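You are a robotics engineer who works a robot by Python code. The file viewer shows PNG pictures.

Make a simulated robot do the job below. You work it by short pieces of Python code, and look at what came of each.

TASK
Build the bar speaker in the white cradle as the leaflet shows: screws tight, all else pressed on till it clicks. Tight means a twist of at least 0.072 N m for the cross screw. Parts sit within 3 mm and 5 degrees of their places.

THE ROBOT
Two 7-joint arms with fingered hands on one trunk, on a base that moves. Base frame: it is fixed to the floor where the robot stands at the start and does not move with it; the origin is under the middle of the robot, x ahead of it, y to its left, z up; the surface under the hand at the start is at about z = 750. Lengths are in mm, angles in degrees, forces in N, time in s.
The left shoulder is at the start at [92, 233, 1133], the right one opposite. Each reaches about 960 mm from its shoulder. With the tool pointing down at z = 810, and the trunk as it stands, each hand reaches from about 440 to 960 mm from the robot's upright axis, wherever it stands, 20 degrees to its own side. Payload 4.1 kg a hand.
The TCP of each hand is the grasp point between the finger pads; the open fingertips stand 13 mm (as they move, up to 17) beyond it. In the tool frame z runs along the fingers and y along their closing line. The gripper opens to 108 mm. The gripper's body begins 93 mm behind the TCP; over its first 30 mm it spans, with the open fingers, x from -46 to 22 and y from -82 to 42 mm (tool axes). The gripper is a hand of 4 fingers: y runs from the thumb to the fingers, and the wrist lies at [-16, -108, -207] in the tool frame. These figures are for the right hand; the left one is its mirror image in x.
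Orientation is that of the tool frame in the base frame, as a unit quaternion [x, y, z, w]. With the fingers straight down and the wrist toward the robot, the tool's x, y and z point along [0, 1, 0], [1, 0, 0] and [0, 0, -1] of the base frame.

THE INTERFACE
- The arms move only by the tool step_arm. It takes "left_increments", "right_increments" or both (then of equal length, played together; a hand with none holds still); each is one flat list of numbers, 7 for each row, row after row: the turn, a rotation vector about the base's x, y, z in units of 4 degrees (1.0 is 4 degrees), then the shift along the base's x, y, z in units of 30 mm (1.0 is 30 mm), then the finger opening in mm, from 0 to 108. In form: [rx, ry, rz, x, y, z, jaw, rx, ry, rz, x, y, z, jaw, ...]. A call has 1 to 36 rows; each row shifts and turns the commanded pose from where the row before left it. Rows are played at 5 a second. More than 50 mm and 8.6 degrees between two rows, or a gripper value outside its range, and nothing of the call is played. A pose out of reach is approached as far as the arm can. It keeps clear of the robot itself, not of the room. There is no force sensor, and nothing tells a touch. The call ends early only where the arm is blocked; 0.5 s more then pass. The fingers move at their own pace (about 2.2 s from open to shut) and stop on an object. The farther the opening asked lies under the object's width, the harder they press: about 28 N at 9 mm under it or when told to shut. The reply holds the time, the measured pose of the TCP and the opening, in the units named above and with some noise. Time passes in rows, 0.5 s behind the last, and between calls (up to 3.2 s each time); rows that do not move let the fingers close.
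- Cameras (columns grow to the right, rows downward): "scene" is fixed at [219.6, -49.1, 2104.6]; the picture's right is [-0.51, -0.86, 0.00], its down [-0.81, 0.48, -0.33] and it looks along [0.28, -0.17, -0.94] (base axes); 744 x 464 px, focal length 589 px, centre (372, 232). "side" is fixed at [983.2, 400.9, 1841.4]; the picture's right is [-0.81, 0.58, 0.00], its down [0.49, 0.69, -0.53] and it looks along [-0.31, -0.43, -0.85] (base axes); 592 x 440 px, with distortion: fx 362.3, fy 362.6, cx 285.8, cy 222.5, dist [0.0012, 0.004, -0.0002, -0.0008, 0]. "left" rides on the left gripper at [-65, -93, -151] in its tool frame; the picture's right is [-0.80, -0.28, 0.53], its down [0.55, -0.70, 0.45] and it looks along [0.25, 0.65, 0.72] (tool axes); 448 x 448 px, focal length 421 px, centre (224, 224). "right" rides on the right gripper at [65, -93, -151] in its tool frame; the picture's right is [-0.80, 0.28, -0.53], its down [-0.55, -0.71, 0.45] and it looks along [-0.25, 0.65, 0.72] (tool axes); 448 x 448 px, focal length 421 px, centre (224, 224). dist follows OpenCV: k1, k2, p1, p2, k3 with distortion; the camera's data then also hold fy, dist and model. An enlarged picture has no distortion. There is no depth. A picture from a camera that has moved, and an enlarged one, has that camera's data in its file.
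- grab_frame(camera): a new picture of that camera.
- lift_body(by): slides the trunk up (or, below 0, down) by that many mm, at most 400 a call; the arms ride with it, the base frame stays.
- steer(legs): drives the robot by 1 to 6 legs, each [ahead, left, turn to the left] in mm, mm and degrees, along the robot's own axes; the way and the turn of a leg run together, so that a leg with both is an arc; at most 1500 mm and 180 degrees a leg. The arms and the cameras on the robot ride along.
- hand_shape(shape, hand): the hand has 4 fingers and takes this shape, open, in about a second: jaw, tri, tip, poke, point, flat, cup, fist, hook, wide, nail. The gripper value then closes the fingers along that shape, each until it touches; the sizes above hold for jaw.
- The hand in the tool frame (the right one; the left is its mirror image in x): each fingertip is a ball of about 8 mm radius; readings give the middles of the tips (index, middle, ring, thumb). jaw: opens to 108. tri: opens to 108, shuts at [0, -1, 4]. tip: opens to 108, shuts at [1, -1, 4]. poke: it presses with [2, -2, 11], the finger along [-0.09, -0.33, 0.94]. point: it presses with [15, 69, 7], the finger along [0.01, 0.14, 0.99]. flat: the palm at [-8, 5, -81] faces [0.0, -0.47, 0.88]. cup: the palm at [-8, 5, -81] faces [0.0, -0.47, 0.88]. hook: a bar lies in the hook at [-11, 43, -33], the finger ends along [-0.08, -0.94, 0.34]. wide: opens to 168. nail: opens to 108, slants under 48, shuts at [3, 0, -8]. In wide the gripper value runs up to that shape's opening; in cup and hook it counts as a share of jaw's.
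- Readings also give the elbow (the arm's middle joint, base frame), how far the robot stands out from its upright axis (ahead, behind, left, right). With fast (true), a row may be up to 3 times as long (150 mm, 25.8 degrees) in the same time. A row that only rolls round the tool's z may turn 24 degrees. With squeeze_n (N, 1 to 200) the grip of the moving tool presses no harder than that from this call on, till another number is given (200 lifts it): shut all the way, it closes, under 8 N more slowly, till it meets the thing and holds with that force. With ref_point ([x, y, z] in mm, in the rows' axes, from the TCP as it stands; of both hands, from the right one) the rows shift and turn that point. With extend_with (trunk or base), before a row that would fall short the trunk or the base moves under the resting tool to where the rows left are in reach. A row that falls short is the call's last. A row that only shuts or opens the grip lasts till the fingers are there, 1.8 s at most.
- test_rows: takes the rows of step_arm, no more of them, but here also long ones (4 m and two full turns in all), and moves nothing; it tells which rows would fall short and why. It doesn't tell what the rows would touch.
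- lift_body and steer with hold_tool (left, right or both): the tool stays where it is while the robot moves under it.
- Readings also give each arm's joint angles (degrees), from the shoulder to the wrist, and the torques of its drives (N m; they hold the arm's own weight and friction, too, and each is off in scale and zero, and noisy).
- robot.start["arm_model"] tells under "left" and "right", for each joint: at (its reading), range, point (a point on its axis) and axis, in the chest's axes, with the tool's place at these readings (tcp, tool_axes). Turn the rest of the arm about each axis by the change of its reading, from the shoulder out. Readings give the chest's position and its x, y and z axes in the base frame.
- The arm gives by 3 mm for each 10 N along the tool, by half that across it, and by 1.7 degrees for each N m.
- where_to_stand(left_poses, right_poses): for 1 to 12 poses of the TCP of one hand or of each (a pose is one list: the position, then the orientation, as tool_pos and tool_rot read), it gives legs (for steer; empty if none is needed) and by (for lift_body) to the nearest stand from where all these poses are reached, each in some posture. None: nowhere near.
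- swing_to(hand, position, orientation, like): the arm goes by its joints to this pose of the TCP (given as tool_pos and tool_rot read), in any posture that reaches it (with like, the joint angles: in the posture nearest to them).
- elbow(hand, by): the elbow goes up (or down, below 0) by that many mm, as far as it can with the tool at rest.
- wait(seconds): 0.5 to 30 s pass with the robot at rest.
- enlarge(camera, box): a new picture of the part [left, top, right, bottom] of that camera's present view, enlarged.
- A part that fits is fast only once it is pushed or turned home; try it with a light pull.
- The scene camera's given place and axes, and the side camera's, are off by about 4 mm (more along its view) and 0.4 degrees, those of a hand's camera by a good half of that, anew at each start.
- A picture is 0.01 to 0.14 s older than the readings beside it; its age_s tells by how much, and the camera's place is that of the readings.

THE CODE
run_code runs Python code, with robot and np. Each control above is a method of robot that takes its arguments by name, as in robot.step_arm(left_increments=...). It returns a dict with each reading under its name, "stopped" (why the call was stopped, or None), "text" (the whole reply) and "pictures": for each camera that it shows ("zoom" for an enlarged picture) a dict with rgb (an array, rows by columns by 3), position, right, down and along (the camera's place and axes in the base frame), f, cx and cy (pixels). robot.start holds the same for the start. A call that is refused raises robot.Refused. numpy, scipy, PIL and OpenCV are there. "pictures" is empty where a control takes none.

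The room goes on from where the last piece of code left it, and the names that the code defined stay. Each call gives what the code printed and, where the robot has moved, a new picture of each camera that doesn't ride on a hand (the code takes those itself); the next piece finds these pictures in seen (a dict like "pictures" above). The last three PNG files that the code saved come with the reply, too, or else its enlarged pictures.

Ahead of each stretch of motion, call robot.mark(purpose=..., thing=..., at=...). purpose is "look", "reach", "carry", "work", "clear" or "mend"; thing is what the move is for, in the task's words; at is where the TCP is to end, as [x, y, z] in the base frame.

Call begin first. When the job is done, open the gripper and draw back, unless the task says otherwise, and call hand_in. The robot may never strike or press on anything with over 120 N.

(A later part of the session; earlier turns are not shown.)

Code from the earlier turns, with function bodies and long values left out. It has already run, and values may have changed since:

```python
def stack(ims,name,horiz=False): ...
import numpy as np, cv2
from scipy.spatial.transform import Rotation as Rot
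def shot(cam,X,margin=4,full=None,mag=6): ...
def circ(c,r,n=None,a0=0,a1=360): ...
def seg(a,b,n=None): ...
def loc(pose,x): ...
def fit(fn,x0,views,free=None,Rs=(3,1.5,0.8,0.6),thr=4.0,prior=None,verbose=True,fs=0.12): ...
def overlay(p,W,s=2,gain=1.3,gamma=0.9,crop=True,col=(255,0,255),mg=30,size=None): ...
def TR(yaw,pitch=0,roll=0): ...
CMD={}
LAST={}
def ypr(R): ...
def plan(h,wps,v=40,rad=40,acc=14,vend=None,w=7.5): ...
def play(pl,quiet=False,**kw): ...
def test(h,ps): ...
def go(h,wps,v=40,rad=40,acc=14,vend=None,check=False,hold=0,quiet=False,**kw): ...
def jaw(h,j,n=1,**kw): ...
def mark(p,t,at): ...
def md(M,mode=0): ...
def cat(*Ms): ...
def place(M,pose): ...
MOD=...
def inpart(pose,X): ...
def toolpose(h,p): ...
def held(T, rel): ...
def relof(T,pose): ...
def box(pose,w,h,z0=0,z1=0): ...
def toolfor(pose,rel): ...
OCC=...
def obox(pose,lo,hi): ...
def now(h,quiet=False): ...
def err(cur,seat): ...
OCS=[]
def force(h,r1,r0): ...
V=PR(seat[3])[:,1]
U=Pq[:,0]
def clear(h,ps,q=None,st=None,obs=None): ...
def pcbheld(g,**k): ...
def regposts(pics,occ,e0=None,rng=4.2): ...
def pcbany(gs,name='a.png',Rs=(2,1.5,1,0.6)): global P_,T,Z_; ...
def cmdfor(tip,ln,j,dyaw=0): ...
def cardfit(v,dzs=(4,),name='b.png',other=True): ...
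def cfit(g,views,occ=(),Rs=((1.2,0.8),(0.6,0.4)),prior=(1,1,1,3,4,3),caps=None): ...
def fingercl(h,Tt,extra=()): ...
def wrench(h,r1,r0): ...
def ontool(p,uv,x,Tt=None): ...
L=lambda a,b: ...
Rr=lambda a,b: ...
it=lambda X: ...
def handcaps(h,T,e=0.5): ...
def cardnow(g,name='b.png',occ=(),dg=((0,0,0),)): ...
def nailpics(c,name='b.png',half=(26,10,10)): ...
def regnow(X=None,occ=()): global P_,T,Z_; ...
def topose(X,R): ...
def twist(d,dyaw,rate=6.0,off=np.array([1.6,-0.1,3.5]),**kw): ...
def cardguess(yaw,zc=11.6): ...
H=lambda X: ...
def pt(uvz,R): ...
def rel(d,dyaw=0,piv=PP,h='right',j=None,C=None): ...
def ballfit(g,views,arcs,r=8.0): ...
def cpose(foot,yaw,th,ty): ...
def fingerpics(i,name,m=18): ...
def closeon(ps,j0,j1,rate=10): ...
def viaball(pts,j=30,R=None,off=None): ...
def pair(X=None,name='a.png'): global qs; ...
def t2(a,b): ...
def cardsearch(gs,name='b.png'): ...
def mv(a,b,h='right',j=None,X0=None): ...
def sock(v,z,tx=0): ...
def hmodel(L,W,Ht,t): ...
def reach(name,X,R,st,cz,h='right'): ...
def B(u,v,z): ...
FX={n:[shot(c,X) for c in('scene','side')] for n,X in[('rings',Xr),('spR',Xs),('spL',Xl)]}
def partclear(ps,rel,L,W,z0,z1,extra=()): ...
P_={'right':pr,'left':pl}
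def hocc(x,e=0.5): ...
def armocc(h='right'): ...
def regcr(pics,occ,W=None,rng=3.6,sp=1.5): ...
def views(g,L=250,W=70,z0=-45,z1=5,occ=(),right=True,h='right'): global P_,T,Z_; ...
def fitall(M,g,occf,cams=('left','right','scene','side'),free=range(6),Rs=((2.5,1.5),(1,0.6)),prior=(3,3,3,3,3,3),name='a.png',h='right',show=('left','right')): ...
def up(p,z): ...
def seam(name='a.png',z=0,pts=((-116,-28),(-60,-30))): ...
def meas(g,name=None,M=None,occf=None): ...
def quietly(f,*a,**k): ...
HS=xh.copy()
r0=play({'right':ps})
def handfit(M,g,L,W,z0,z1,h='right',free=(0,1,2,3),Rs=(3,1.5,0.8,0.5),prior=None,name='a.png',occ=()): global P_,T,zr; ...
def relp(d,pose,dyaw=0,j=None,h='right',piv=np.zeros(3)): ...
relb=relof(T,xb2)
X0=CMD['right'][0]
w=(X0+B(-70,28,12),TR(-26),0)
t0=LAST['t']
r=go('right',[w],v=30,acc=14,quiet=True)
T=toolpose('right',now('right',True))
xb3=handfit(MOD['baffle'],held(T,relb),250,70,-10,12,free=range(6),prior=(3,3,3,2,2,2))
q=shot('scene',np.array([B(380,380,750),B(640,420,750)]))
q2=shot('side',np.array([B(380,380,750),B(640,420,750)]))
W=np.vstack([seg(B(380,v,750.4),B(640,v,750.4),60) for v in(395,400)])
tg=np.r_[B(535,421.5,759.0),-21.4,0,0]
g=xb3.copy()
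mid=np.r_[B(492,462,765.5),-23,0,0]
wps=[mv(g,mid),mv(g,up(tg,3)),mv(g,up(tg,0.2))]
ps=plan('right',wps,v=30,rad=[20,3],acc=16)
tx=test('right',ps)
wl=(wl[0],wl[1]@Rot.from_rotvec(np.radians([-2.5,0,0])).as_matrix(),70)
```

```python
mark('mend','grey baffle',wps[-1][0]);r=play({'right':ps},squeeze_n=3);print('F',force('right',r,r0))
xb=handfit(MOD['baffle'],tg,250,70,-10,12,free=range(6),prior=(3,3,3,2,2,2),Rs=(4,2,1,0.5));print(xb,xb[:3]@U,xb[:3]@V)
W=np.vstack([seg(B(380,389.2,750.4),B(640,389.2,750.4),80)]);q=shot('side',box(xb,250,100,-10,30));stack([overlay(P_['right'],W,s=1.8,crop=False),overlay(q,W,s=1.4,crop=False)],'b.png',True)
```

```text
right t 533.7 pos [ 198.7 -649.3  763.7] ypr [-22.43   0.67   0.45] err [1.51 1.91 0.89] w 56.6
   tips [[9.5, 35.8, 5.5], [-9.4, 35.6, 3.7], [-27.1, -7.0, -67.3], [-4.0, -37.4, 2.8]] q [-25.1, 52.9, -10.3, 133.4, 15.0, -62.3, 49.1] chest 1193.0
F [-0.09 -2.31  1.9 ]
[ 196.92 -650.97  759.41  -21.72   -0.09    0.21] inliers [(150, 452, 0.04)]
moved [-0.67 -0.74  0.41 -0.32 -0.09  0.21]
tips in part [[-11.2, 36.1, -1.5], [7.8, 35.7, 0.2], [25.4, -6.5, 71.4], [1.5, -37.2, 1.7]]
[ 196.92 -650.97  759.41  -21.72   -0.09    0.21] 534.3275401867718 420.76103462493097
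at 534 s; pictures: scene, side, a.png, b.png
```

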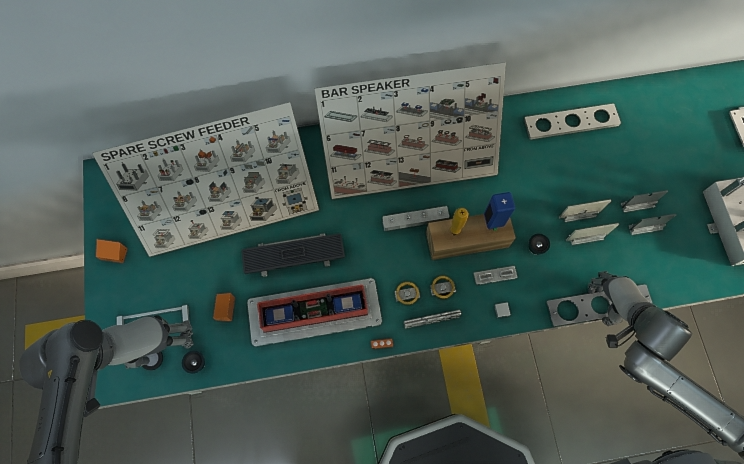

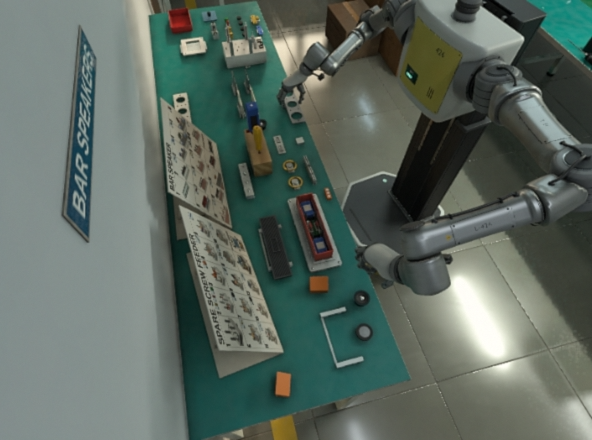

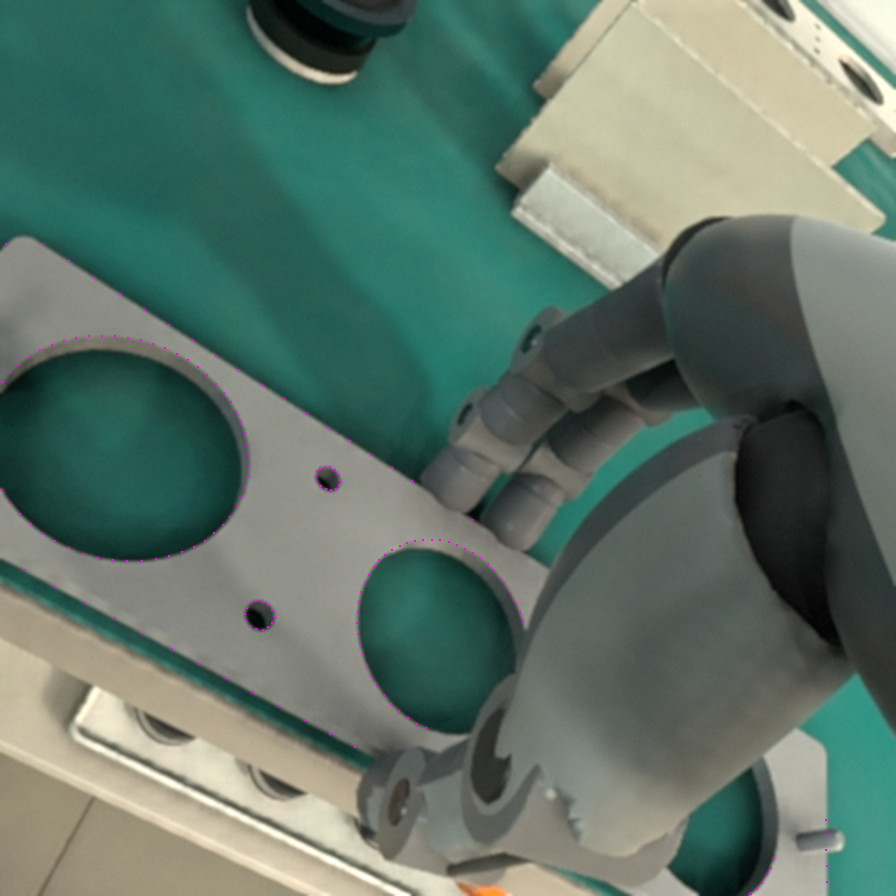

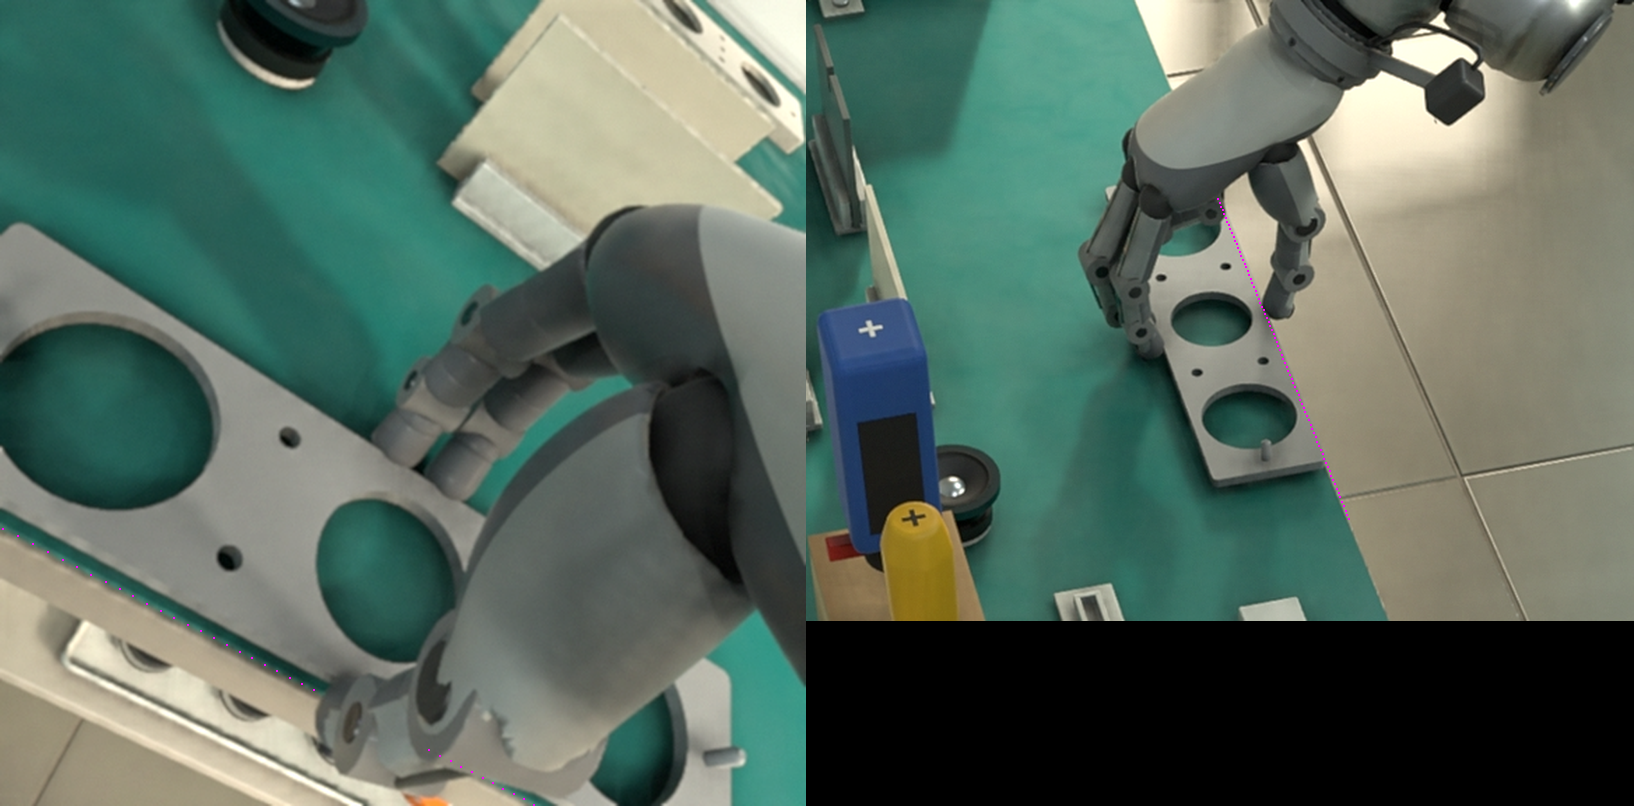

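```python
X,R,J=CMD['right'];pv=np.array([0,36,4.]);Rn=R@Rot.from_rotvec(np.radians([-2.9,0,0])).as_matrix();Xn=X+R@pv-Rn@pv+np.array([0,0,-0.8])
mark('mend','grey baffle',Xn);r=jaw('right',65,1,quiet=True);r0=r;r=go('right',[(Xn,Rn,65)],v=2,acc=3,quiet=True);print('F',force('right',r,r0))
r=jaw('right',0,1,squeeze_n=5)
xb=handfit(MOD['baffle'],xb,250,70,-10,12,free=range(6),prior=(3,3,3,2,2,2),Rs=(2,1,0.5));print(xb)
```

```text
F [-0.21 -2.53  1.02]
right t 537.3 pos [ 199.2 -650.6  761.1] ypr [-22.03  -2.39   0.46] err [2.17 0.54 0.91] w 56.4
   tips [[10.3, 34.1, 3.9], [-9.4, 36.0, 3.9], [-27.4, -6.5, -64.4], [-4.5, -36.7, 2.9]] q [-26.7, 51.0, -9.9, 132.8, 11.5, -58.8, 48.4] chest 1192.0
[ 197.06 -649.85  758.03  -21.3     0.26    0.11] inliers [(150, 452, 0.04)]
moved [-1.09 -0.29 -1.39  0.42  0.26  0.11]
tips in part [[-11.5, 34.3, -0.1], [8.2, 36.0, -0.2], [26.3, -9.1, 66.3], [2.5, -36.6, -1.8]]
[ 197.06 -649.85  758.03  -21.3     0.26    0.11]
at 537 s; pictures: scene, side, a.png
```

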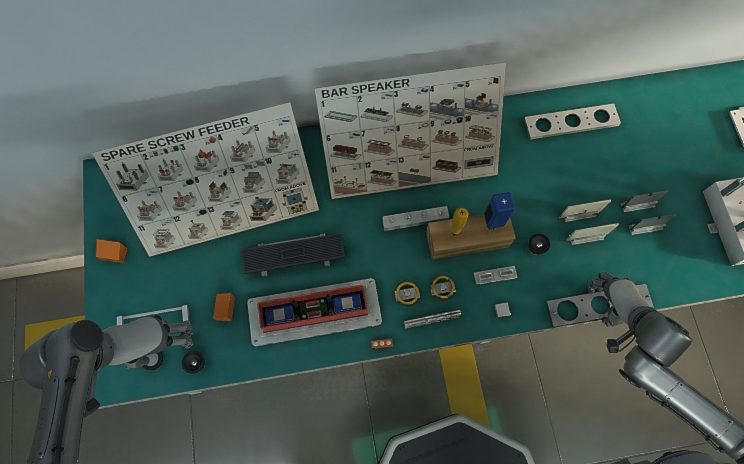

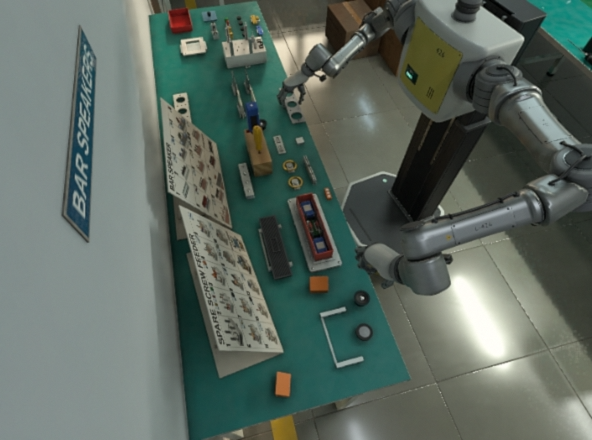

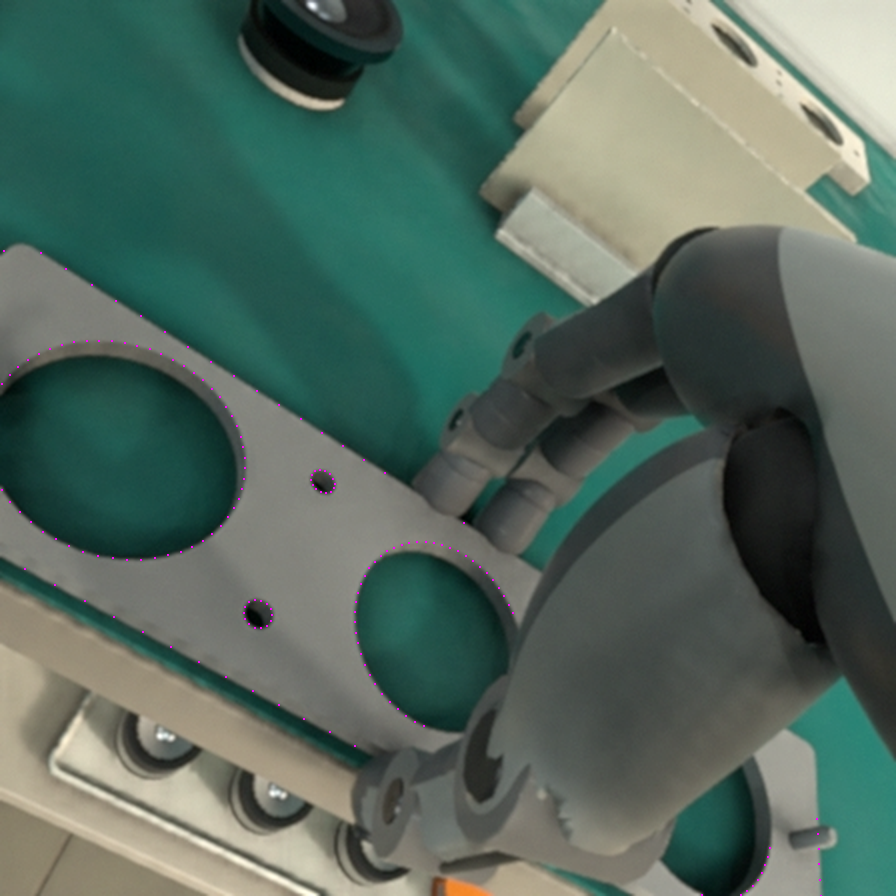

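```python
r=go('right',[relp((0,0,-1.6),xb)],v=1.6,hold=3,quiet=True);print('F',force('right',r,r0))
xb=handfit(MOD['baffle'],xb,250,70,-10,12,free=range(6),prior=(3,3,3,2,2,2),Rs=(2,1,0.5),name=None);relb=relof(T,xb)
X0=CMD['right'][0];wps=[(X0+B(0,2,9),None,0),(X0+B(-15,35,18),None,0),(X0+B(-70,62,32),None,0)];mark('carry','grey baffle',wps[-1][0]);t0=LAST['t'];r=go('right',wps,v=25,rad=[4,20],acc=10,quiet=True)
T=toolpose('right',now('right',True));xb3=handfit(MOD['baffle'],held(T,relb),250,70,-10,12,free=range(6),prior=(3,3,3,2,2,2));print(r['t']-t0)
```

```text
F [-0.23 -2.46 -3.03]
[ 196.69 -650.46  757.01  -21.81    0.54   -1.08] inliers [(57, 452, 0.05)]
moved [ 0.71 -0.13 -1.01 -0.51  0.54 -1.08]
tips in part [[-11.6, 36.0, 2.5], [8.1, 37.9, 2.1], [27.7, -6.8, 74.0], [3.1, -34.8, 0.4]]
[ 281.36 -608.11  786.57  -21.26   -7.14   -0.18] inliers [(94, 452, 0.1)]
moved [ 0.03  1.29  0.52  0.7  -7.14 -0.18]
tips in part [[-11.2, 34.4, 6.3], [8.5, 36.1, 5.0], [26.5, -17.9, 72.2], [2.7, -35.8, -4.7]]
1.7000000000000455
at 540 s; pictures: scene, side, a.png
```

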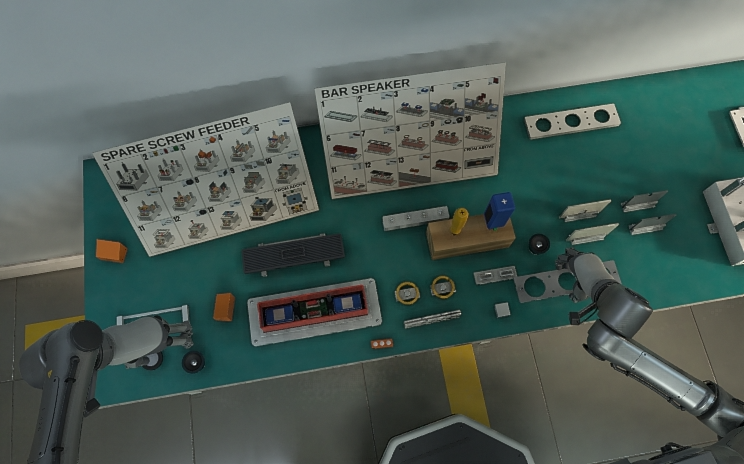

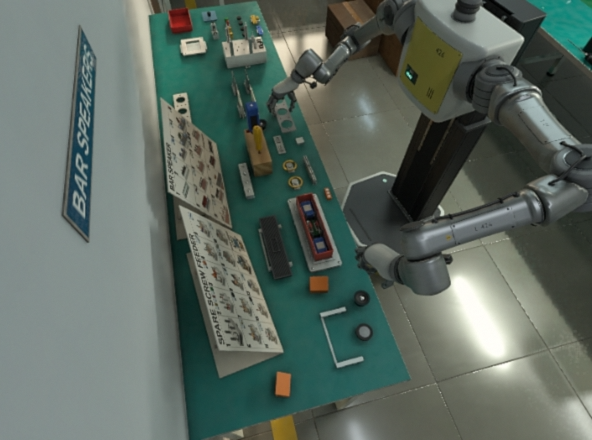

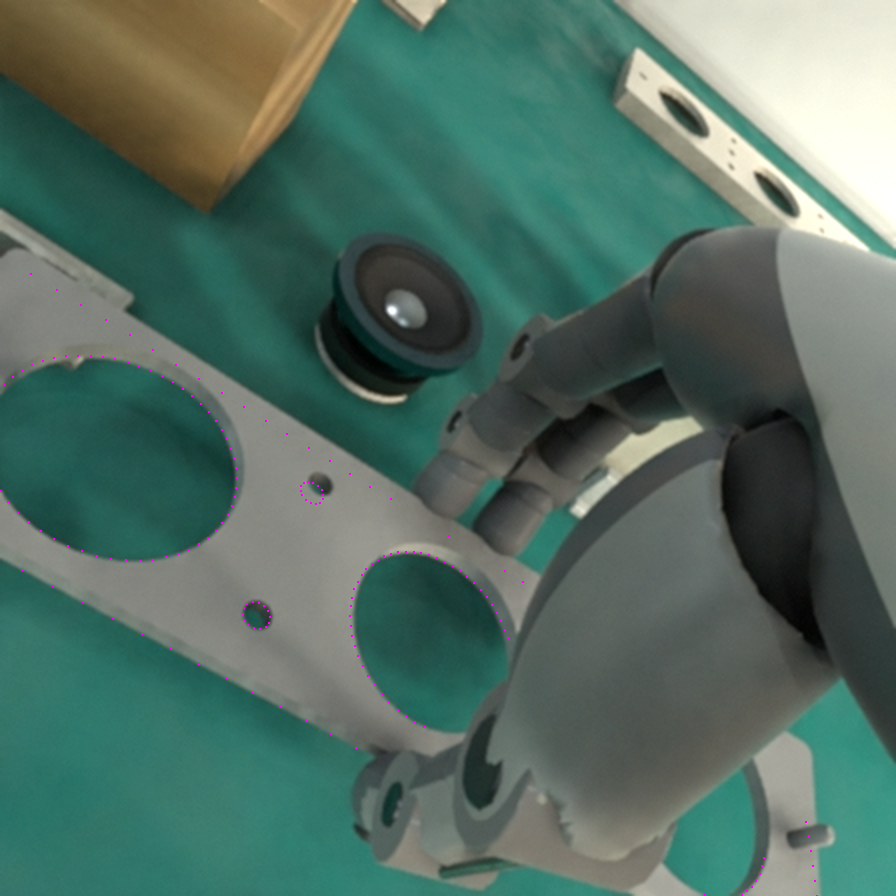

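```python
g=np.r_[T[0]+T[1]@np.array([-2,0,3.3]),ypr(T[1])[0]+0.7,0,0.1]
xb3=handfit(MOD['baffle'],g,250,70,-10,12,free=range(6),prior=(3,3,3,2,2,2),Rs=(1.2,0.8,0.5));print(xb3);relb=relof(T,xb3)
```

```text
[ 281.93 -608.6   787.93  -21.33   -0.24   -0.32] inliers [(138, 452, 0.04)]
moved [-0.41  0.08  0.38 -0.02 -0.24 -0.32]
tips in part [[-11.5, 34.2, 0.8], [8.2, 35.8, -0.7], [26.4, -9.7, 72.4], [2.5, -36.8, -1.7]]
[ 281.93 -608.6   787.93  -21.33   -0.24   -0.32]
at 540 s; pictures: a.png
```

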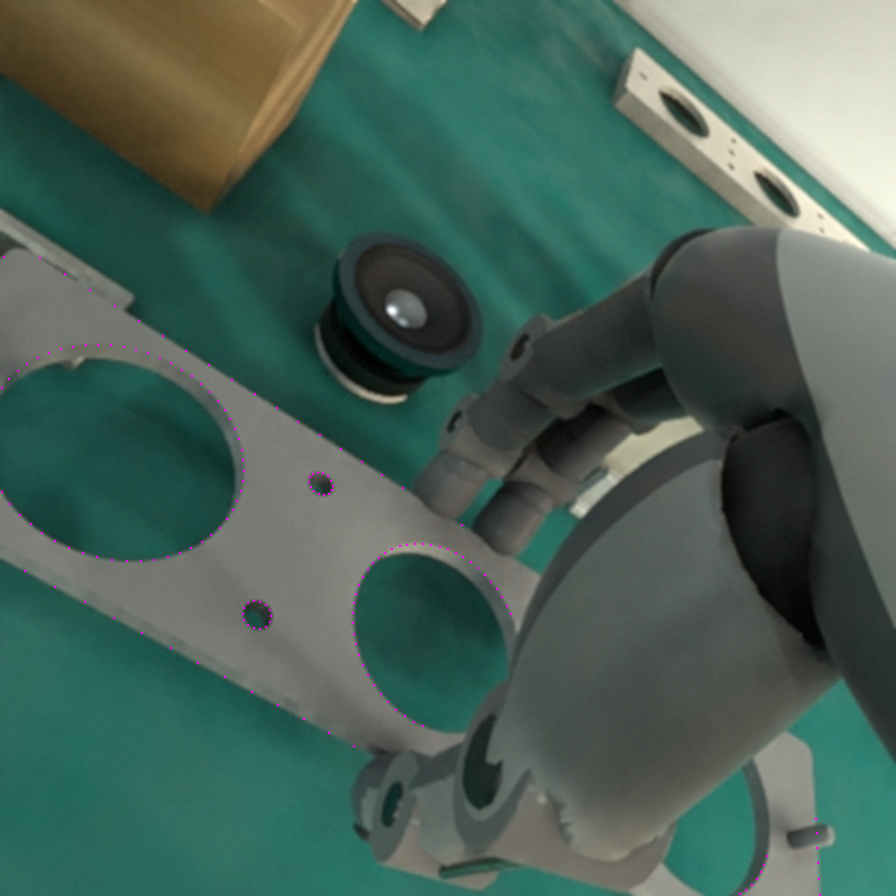

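```python
seatb=np.r_[HS[:2],HS[2]+5,HS[3]-0.1,0,0];Xc,Rc=toolfor(up(seatb,10),relb);Xc=Xc+np.array([-1.5,-0.5,-1.5])
wps=[(B(200,492,842),None,0),(Xc+B(25,0,12),Rc,0),(Xc,Rc,0)];ps=plan('right',wps,v=48,rad=[100,15],acc=14);print(len(ps));assert test('right',ps).startswith('every');clear('right',ps)
mark('carry','grey baffle',Xc);r0=play({'right':ps},squeeze_n=4)
def bocc(x): return hocc(HS)
T=toolpose('right',now('right',True));g=held(T,relb);views(g,z0=-10,z1=12,occ=hocc(HS)+[obox(g,(-120,-30,-5),(120,30,0))]);g=held(T,relb);print('from grip',err(g,seatb))
xb=fitall(MOD['baffle'],g,lambda x:[],Rs=((1.5,1),(0.8,0.5)));print(err(xb,seatb));print('tips',inpart(xb,np.array(LAST['right_fingertips'])@T[1].T+T[0]).round(1).tolist())
```

```text
15
clear {'yellow': (84, 5, 6), 'blue': (77, 5, 4), 'leaf1': (214, 5, 14), 'leaf2': (250, 5, 12)} q [ 45. -13. -56.  75.  -7. -97.  78.] err 0.0 margin 10 elbow [ 207. -301.  936.]
right t 544.0 pos [527.1 -72.9 829.3] ypr [-21.89  -2.55   1.32] err [ 0.72  2.33 -0.21] w 55.7
   tips [[9.1, 35.1, 4.8], [-8.6, 34.6, 4.7], [-27.5, -5.5, -69.9], [-4.1, -38.3, 3.1]] q [56.8, -4.5, -69.8, 80.0, 11.3, -98.0, 93.5] chest 1191.9
reg [ 0.04  0.05 -0.03  0.09  1.   -0.43] 151 / 151
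reg [-0.02  0.01  0.07 -0.22  0.08 -0.06] 34 / 34
from grip [ 0.64 -0.66  8.69  0.06 -0.04  0.43]
[('left', 212, 0.08), ('right', 99, 0.1), ('scene', 110, 0.15), ('side', 175, 0.15)]
[ 0.33 -1.16  8.31  0.01 -0.13 -0.62]
tips [[-10.0, 35.7, 0.5], [7.7, 35.0, 0.0], [28.5, -8.8, 72.0], [2.4, -37.9, -1.7]]
at 544 s; pictures: scene, side, a.png
```

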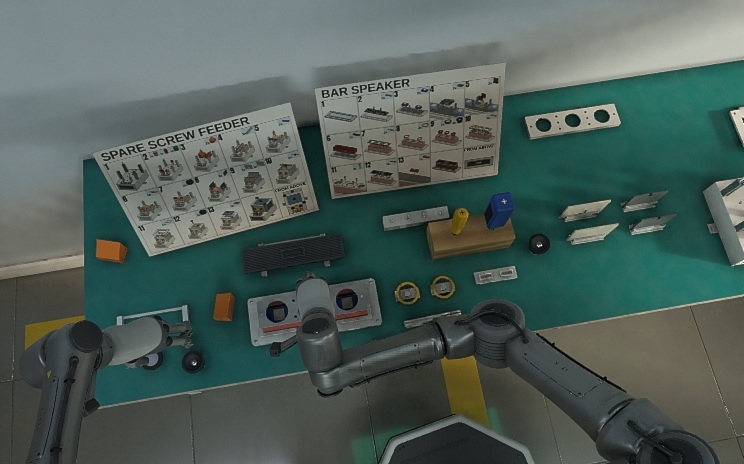

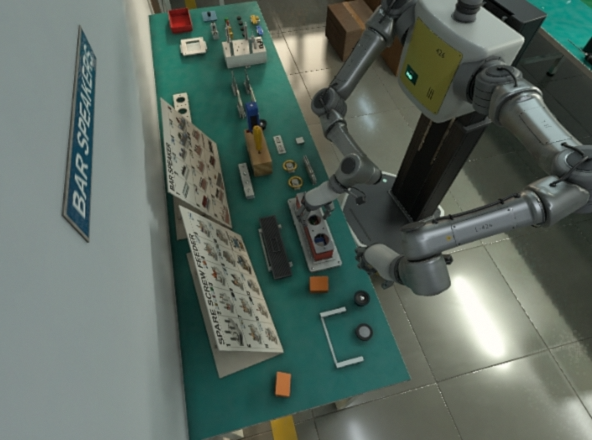

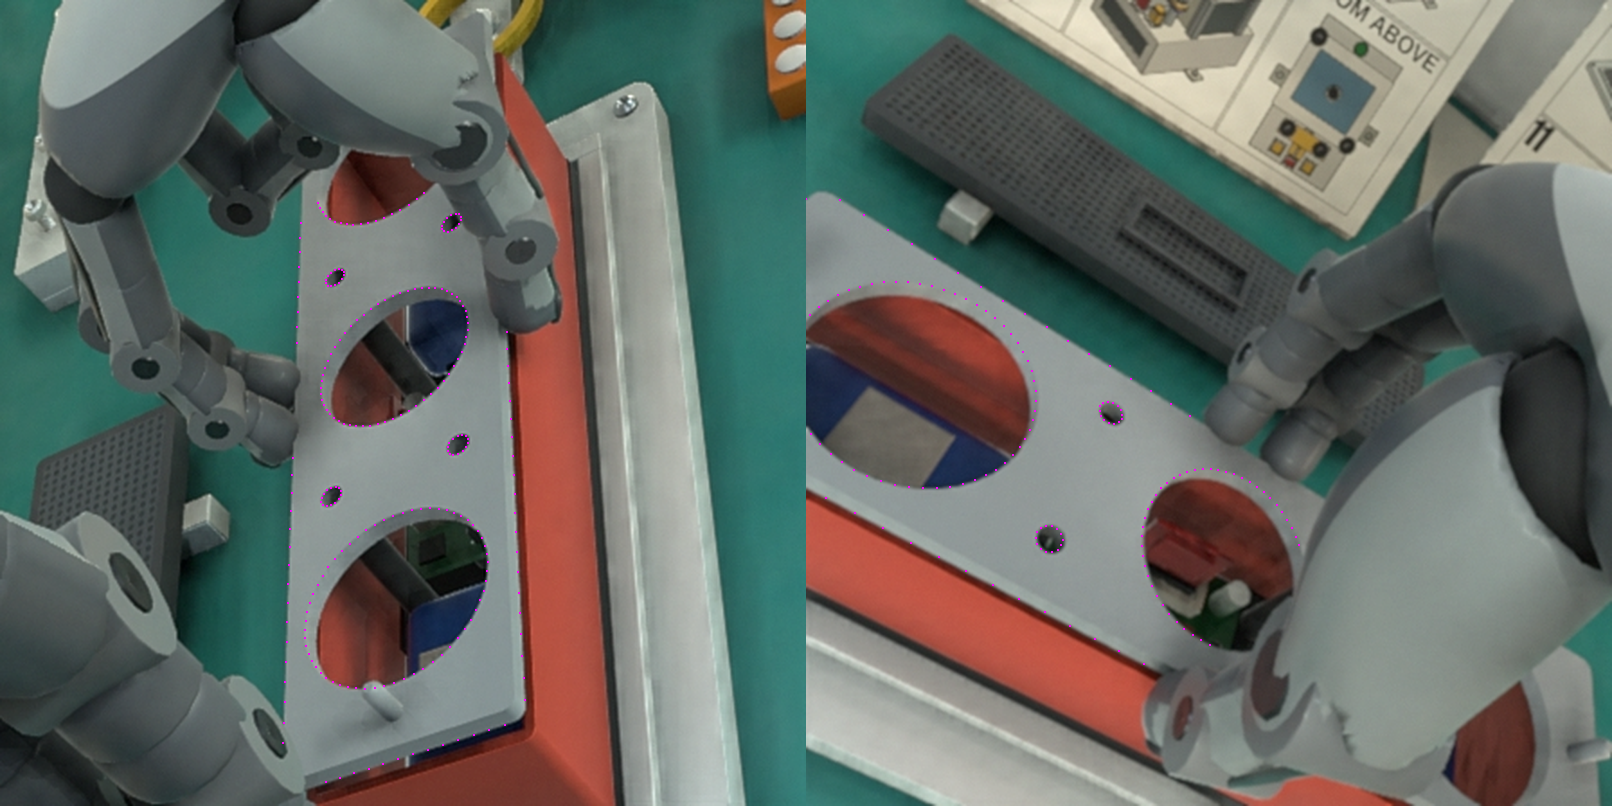

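```python
def measb(g,name='a.png',Rs=((1.2,0.8),(0.6,0.4))):
    quietly(views,g,z0=-10,z1=12,occ=hocc(HS)+[obox(g,(-120,-30,-5),(120,30,0))]);x=fitall(MOD['baffle'],g,lambda x:[],Rs=Rs,name=name);print(err(x,seatb));return x
w=mv(xb,up(seatb,5));mark('carry','grey baffle',w[0]);r=go('right',[w],v=2,acc=3,quiet=True);print('F',force('right',r,r0));xb=measb(up(seatb,5.3))
```

```text
F [-0.77  0.69 -0.26]
[('left', 206, 0.09), ('right', 107, 0.07), ('scene', 96, 0.15), ('side', 158, 0.17)]
[ 0.12  0.74  6.21 -0.06 -0.17 -0.27]
at 545 s; pictures: scene, side, a.png
```

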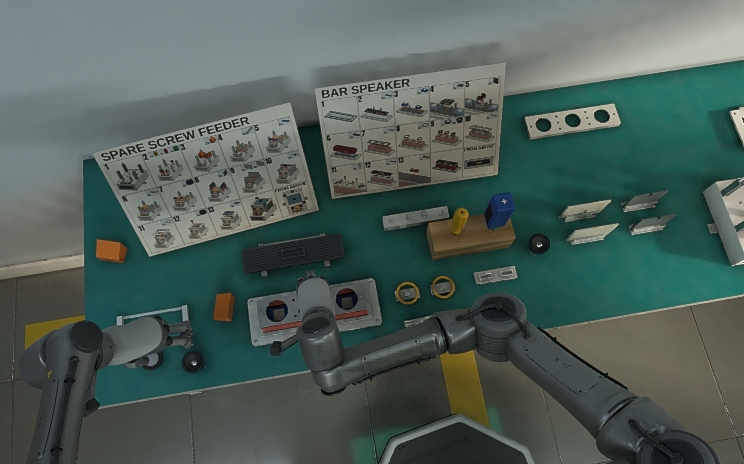

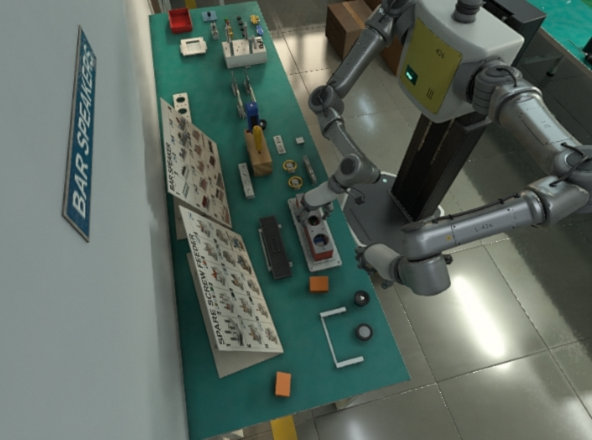

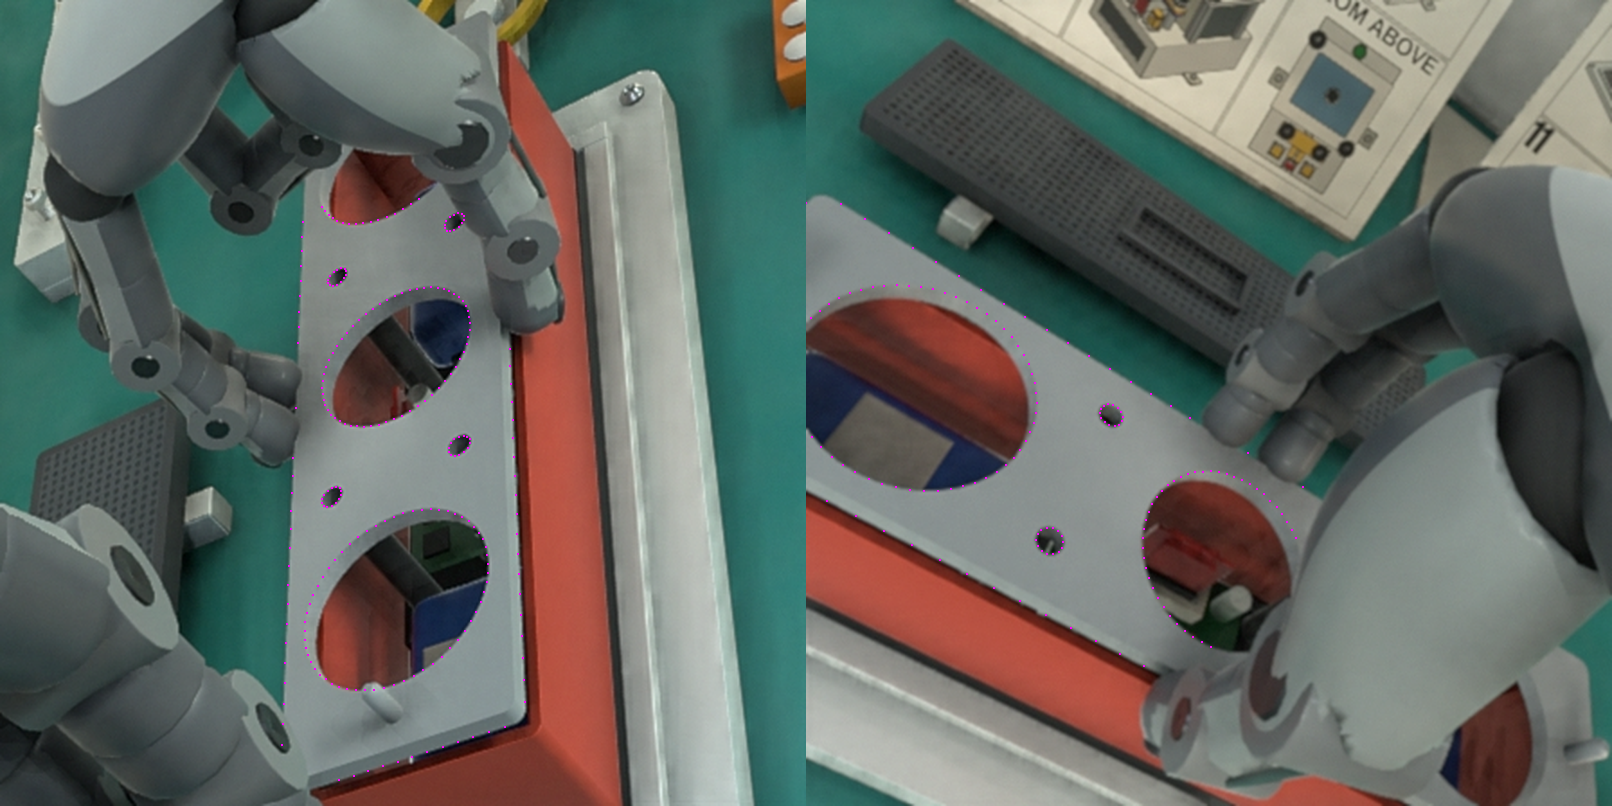

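```python
g=xb.copy();g[4:6]*=0.7;wps=[mv(g,up(seatb,4.8)),mv(g,up(seatb,-0.5))];mark('carry','grey baffle',wps[-1][0]);r=go('right',wps,v=1.6,rad=0.5,acc=3,quiet=True);print('F',force('right',r,r0));xb=measb(up(seatb,0.8),Rs=((2,1.2),(0.8,0.5)))
```

```text
F [-0.55  2.8  -2.43]
[('left', 215, 0.08), ('right', 51, 0.09), ('scene', 113, 0.18), ('side', 162, 0.13)]
[-0.7   0.03  0.22  0.04  0.45 -0.2 ]
at 546 s; pictures: scene, side, a.png
```

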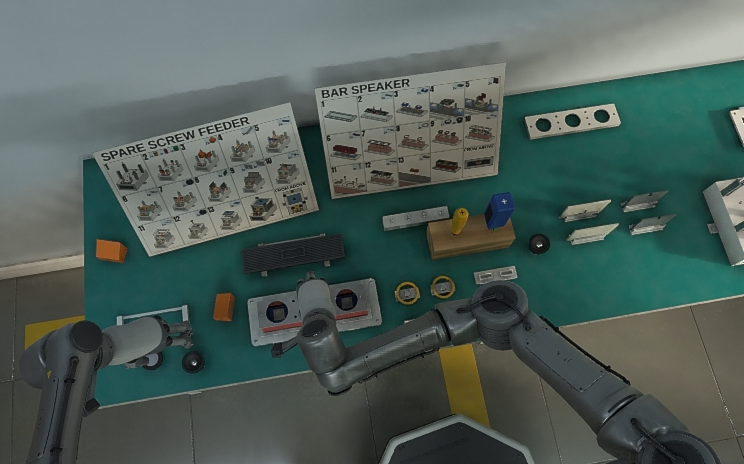

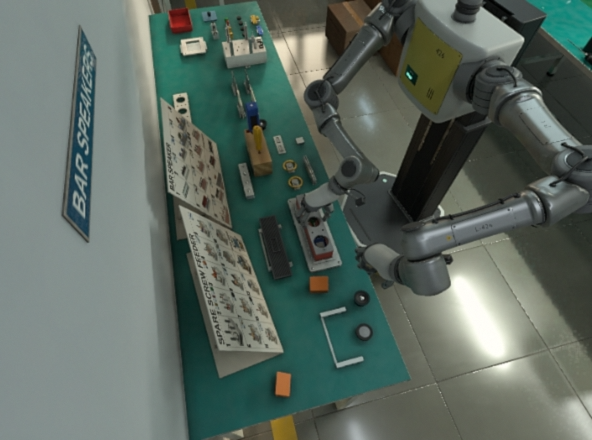

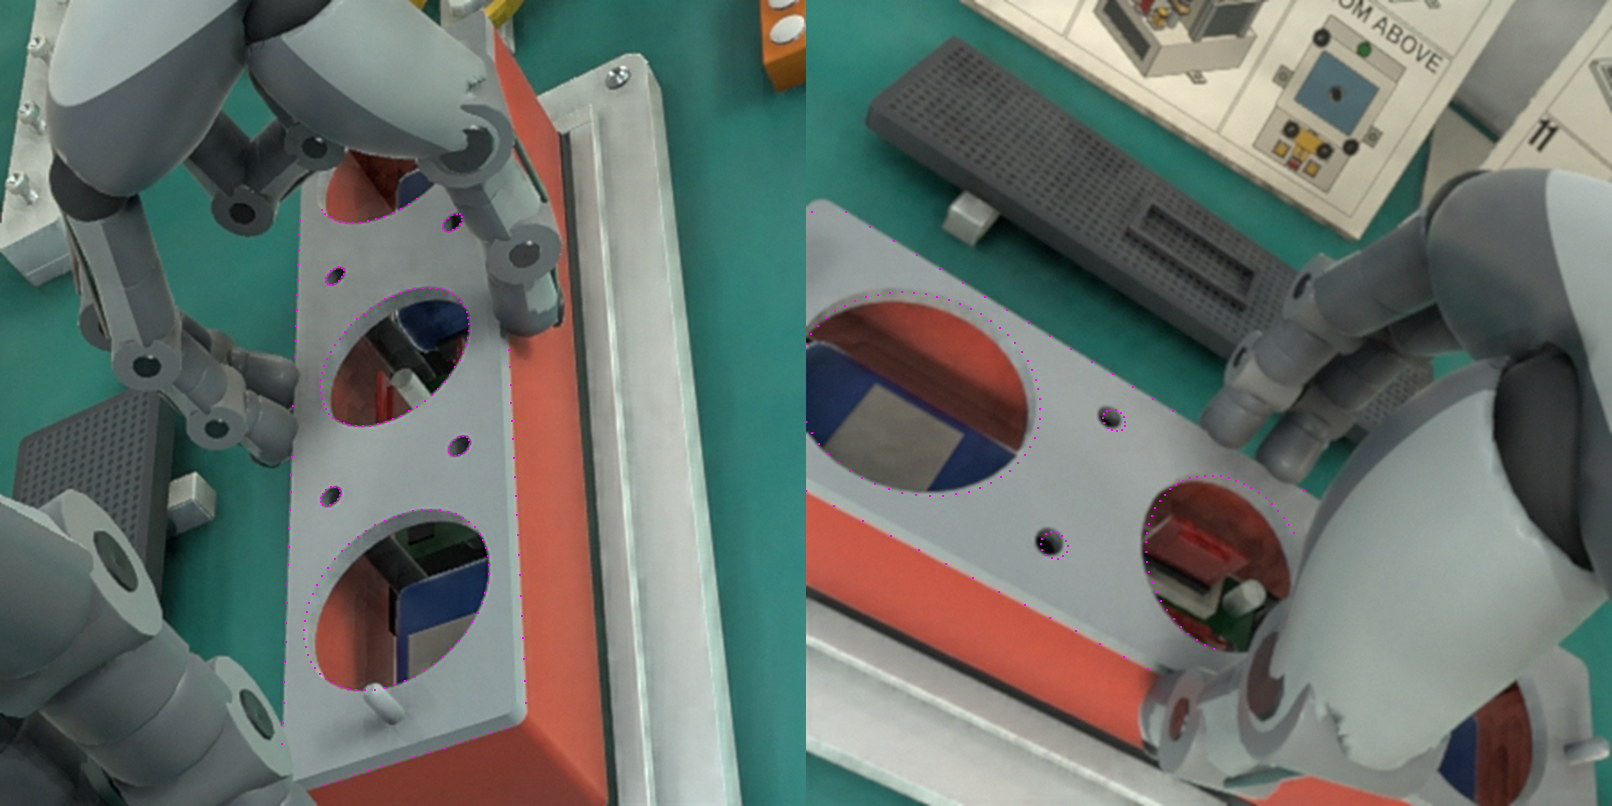

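```python
w=rel((0.3,-0.4,-6));mark('work','grey baffle',w[0]);r=go('right',[w],v=2,acc=3,quiet=True,squeeze_n=12);print('F',force('right',r,r0));xb=measb(xb,name=None)
w=rel((0,0,5.5));r=go('right',[w],v=3,acc=3,quiet=True,squeeze_n=4);X1=CMD['right'][0]+(0,0,34);mark('clear','grey baffle',X1)
r=jaw('right',70,1,quiet=True);r=go('right',[(X1,None,72)],v=14,acc=7,quiet=True,squeeze_n=200);xb=measb(xb)
OCC[:]=[];OCS[:]=[]
```

```text
F [ -1.84   3.53 -12.08]
[('left', 204, 0.07), ('right', 47, 0.1), ('scene', 97, 0.15), ('side', 162, 0.13)]
[-0.45 -0.33  0.16  0.02  0.19 -0.27]
[('left', 239, 0.09), ('right', 97, 0.17), ('scene', 82, 0.14), ('side', 195, 0.11)]
[ 0.25 -0.6   0.09  0.09  0.41 -0.2 ]
at 551 s; pictures: scene, side, a.png
```

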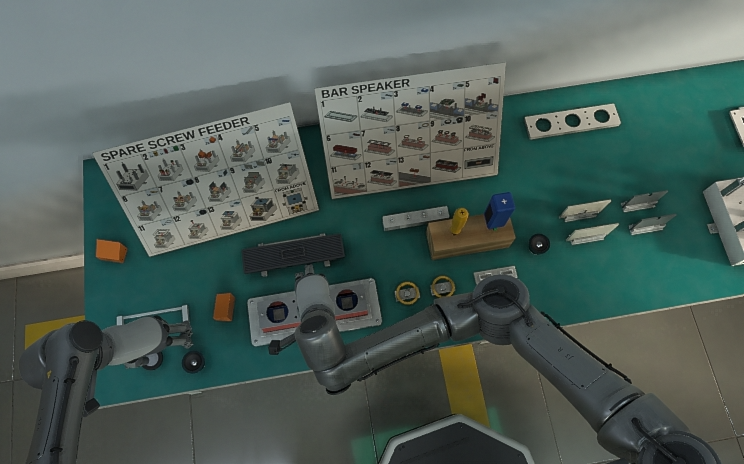

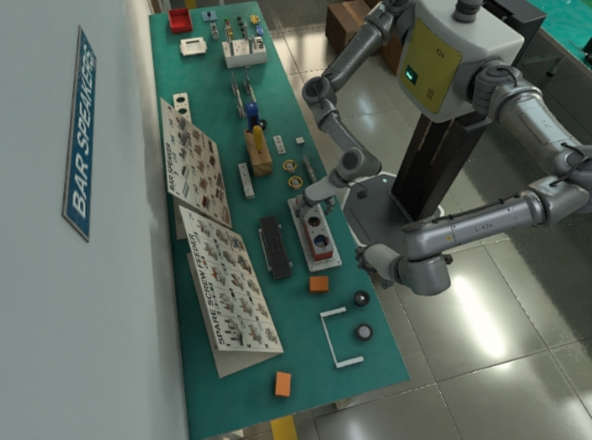

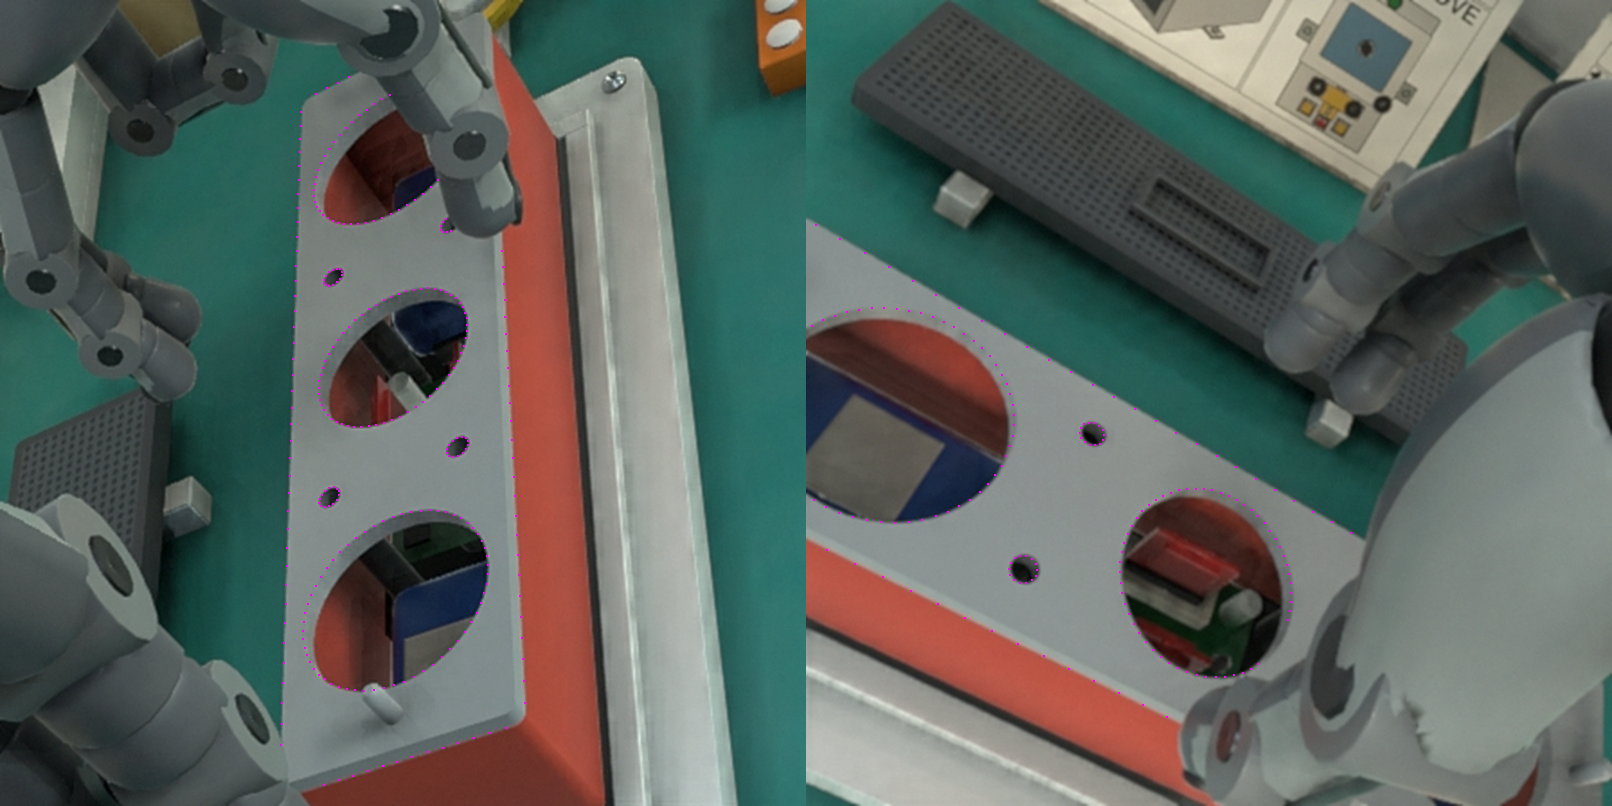

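```python
BF=np.r_[loc(seatb,(-0.1,-0.4,0.1)),seatb[3]+0.05,0,0]
def ringm(ro=26.5,ri=21.5,tf=3,h=9,rs=24.5): return cat(md(circ((0,0,0),ro,70),0),md(circ((0,0,0),ri,60),0),md(circ((0,0,-tf),ro,70),1),md(circ((0,0,-h),ri,60),-1))
RG=[]
for g in[(450,-283),(419,-361)]:
    x,ms=fit(lambda x,i:place(ringm(*x[3:7]),np.r_[x[:3],-21.4,0,0]),np.r_[g,767,26.5,21.5,3,9],[[q] for q in FX['rings']],range(7),Rs=(3,2,1.2,0.8,0.6),prior=(5,5,3,1,1,1,2));RG.append(x)
stack([overlay(q,cat(*[place(ringm(*x[3:7]),np.r_[x[:3],-21.4,0,0]) for x in RG]),s=2.2 if i==0 else 3.2,gain=1.5) for i,q in enumerate(FX['rings'])],'a.png',True)
def spm(ro=25,ri=20,tf=5): return cat(md(circ((0,0,0),ro,70),0),md(circ((0,0,0),ri,60),0),md(circ((0,0,-tf),ro,70),1))
SP={}
for n,key,g in[('R','spR',(390,-612,778,25,20,5)),('L','spL',(560,211,778,25,20,5)),('P','spL',(615,292,762,25,16,4))]:
    x,ms=fit(lambda x,i:place(spm(*x[3:6]),np.r_[x[:3],-21.4,0,0]),g,[[q] for q in FX[key]],range(6),Rs=(4,2.5,1.2,0.8,0.6),prior=(8,8,6,1,1,2));SP[n]=x
stack([overlay(q,place(spm(*SP[n][3:6]),np.r_[SP[n][:3],-21.4,0,0]),size=300,gain=1.8) for n,key in[('R','spR'),('L','spL'),('P','spL')] for q in FX[key]],'b.png',True)
```

```text
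[ 451.35 -281.98  765.47   26.33   21.31    0.04    7.15] inliers [(180, 260, 0.07), (180, 260, 0.06)]
[ 420.36 -361.1   765.45   26.31   21.31   -0.01    7.14] inliers [(180, 260, 0.07), (187, 260, 0.05)]
[ 388.68 -611.24  779.67   24.9    19.23    5.09] inliers [(140, 200, 0.05), (66, 200, 0.2)]
[562.94 210.59 780.    24.93  19.29   0.14] inliers [(136, 200, 0.04), (121, 200, 0.08)]
[613.82 292.02 764.08  23.51  18.33   0.01] inliers [(29, 200, 0.28), (22, 200, 0.28)]
at 551 s; pictures: a.png, b.png
```

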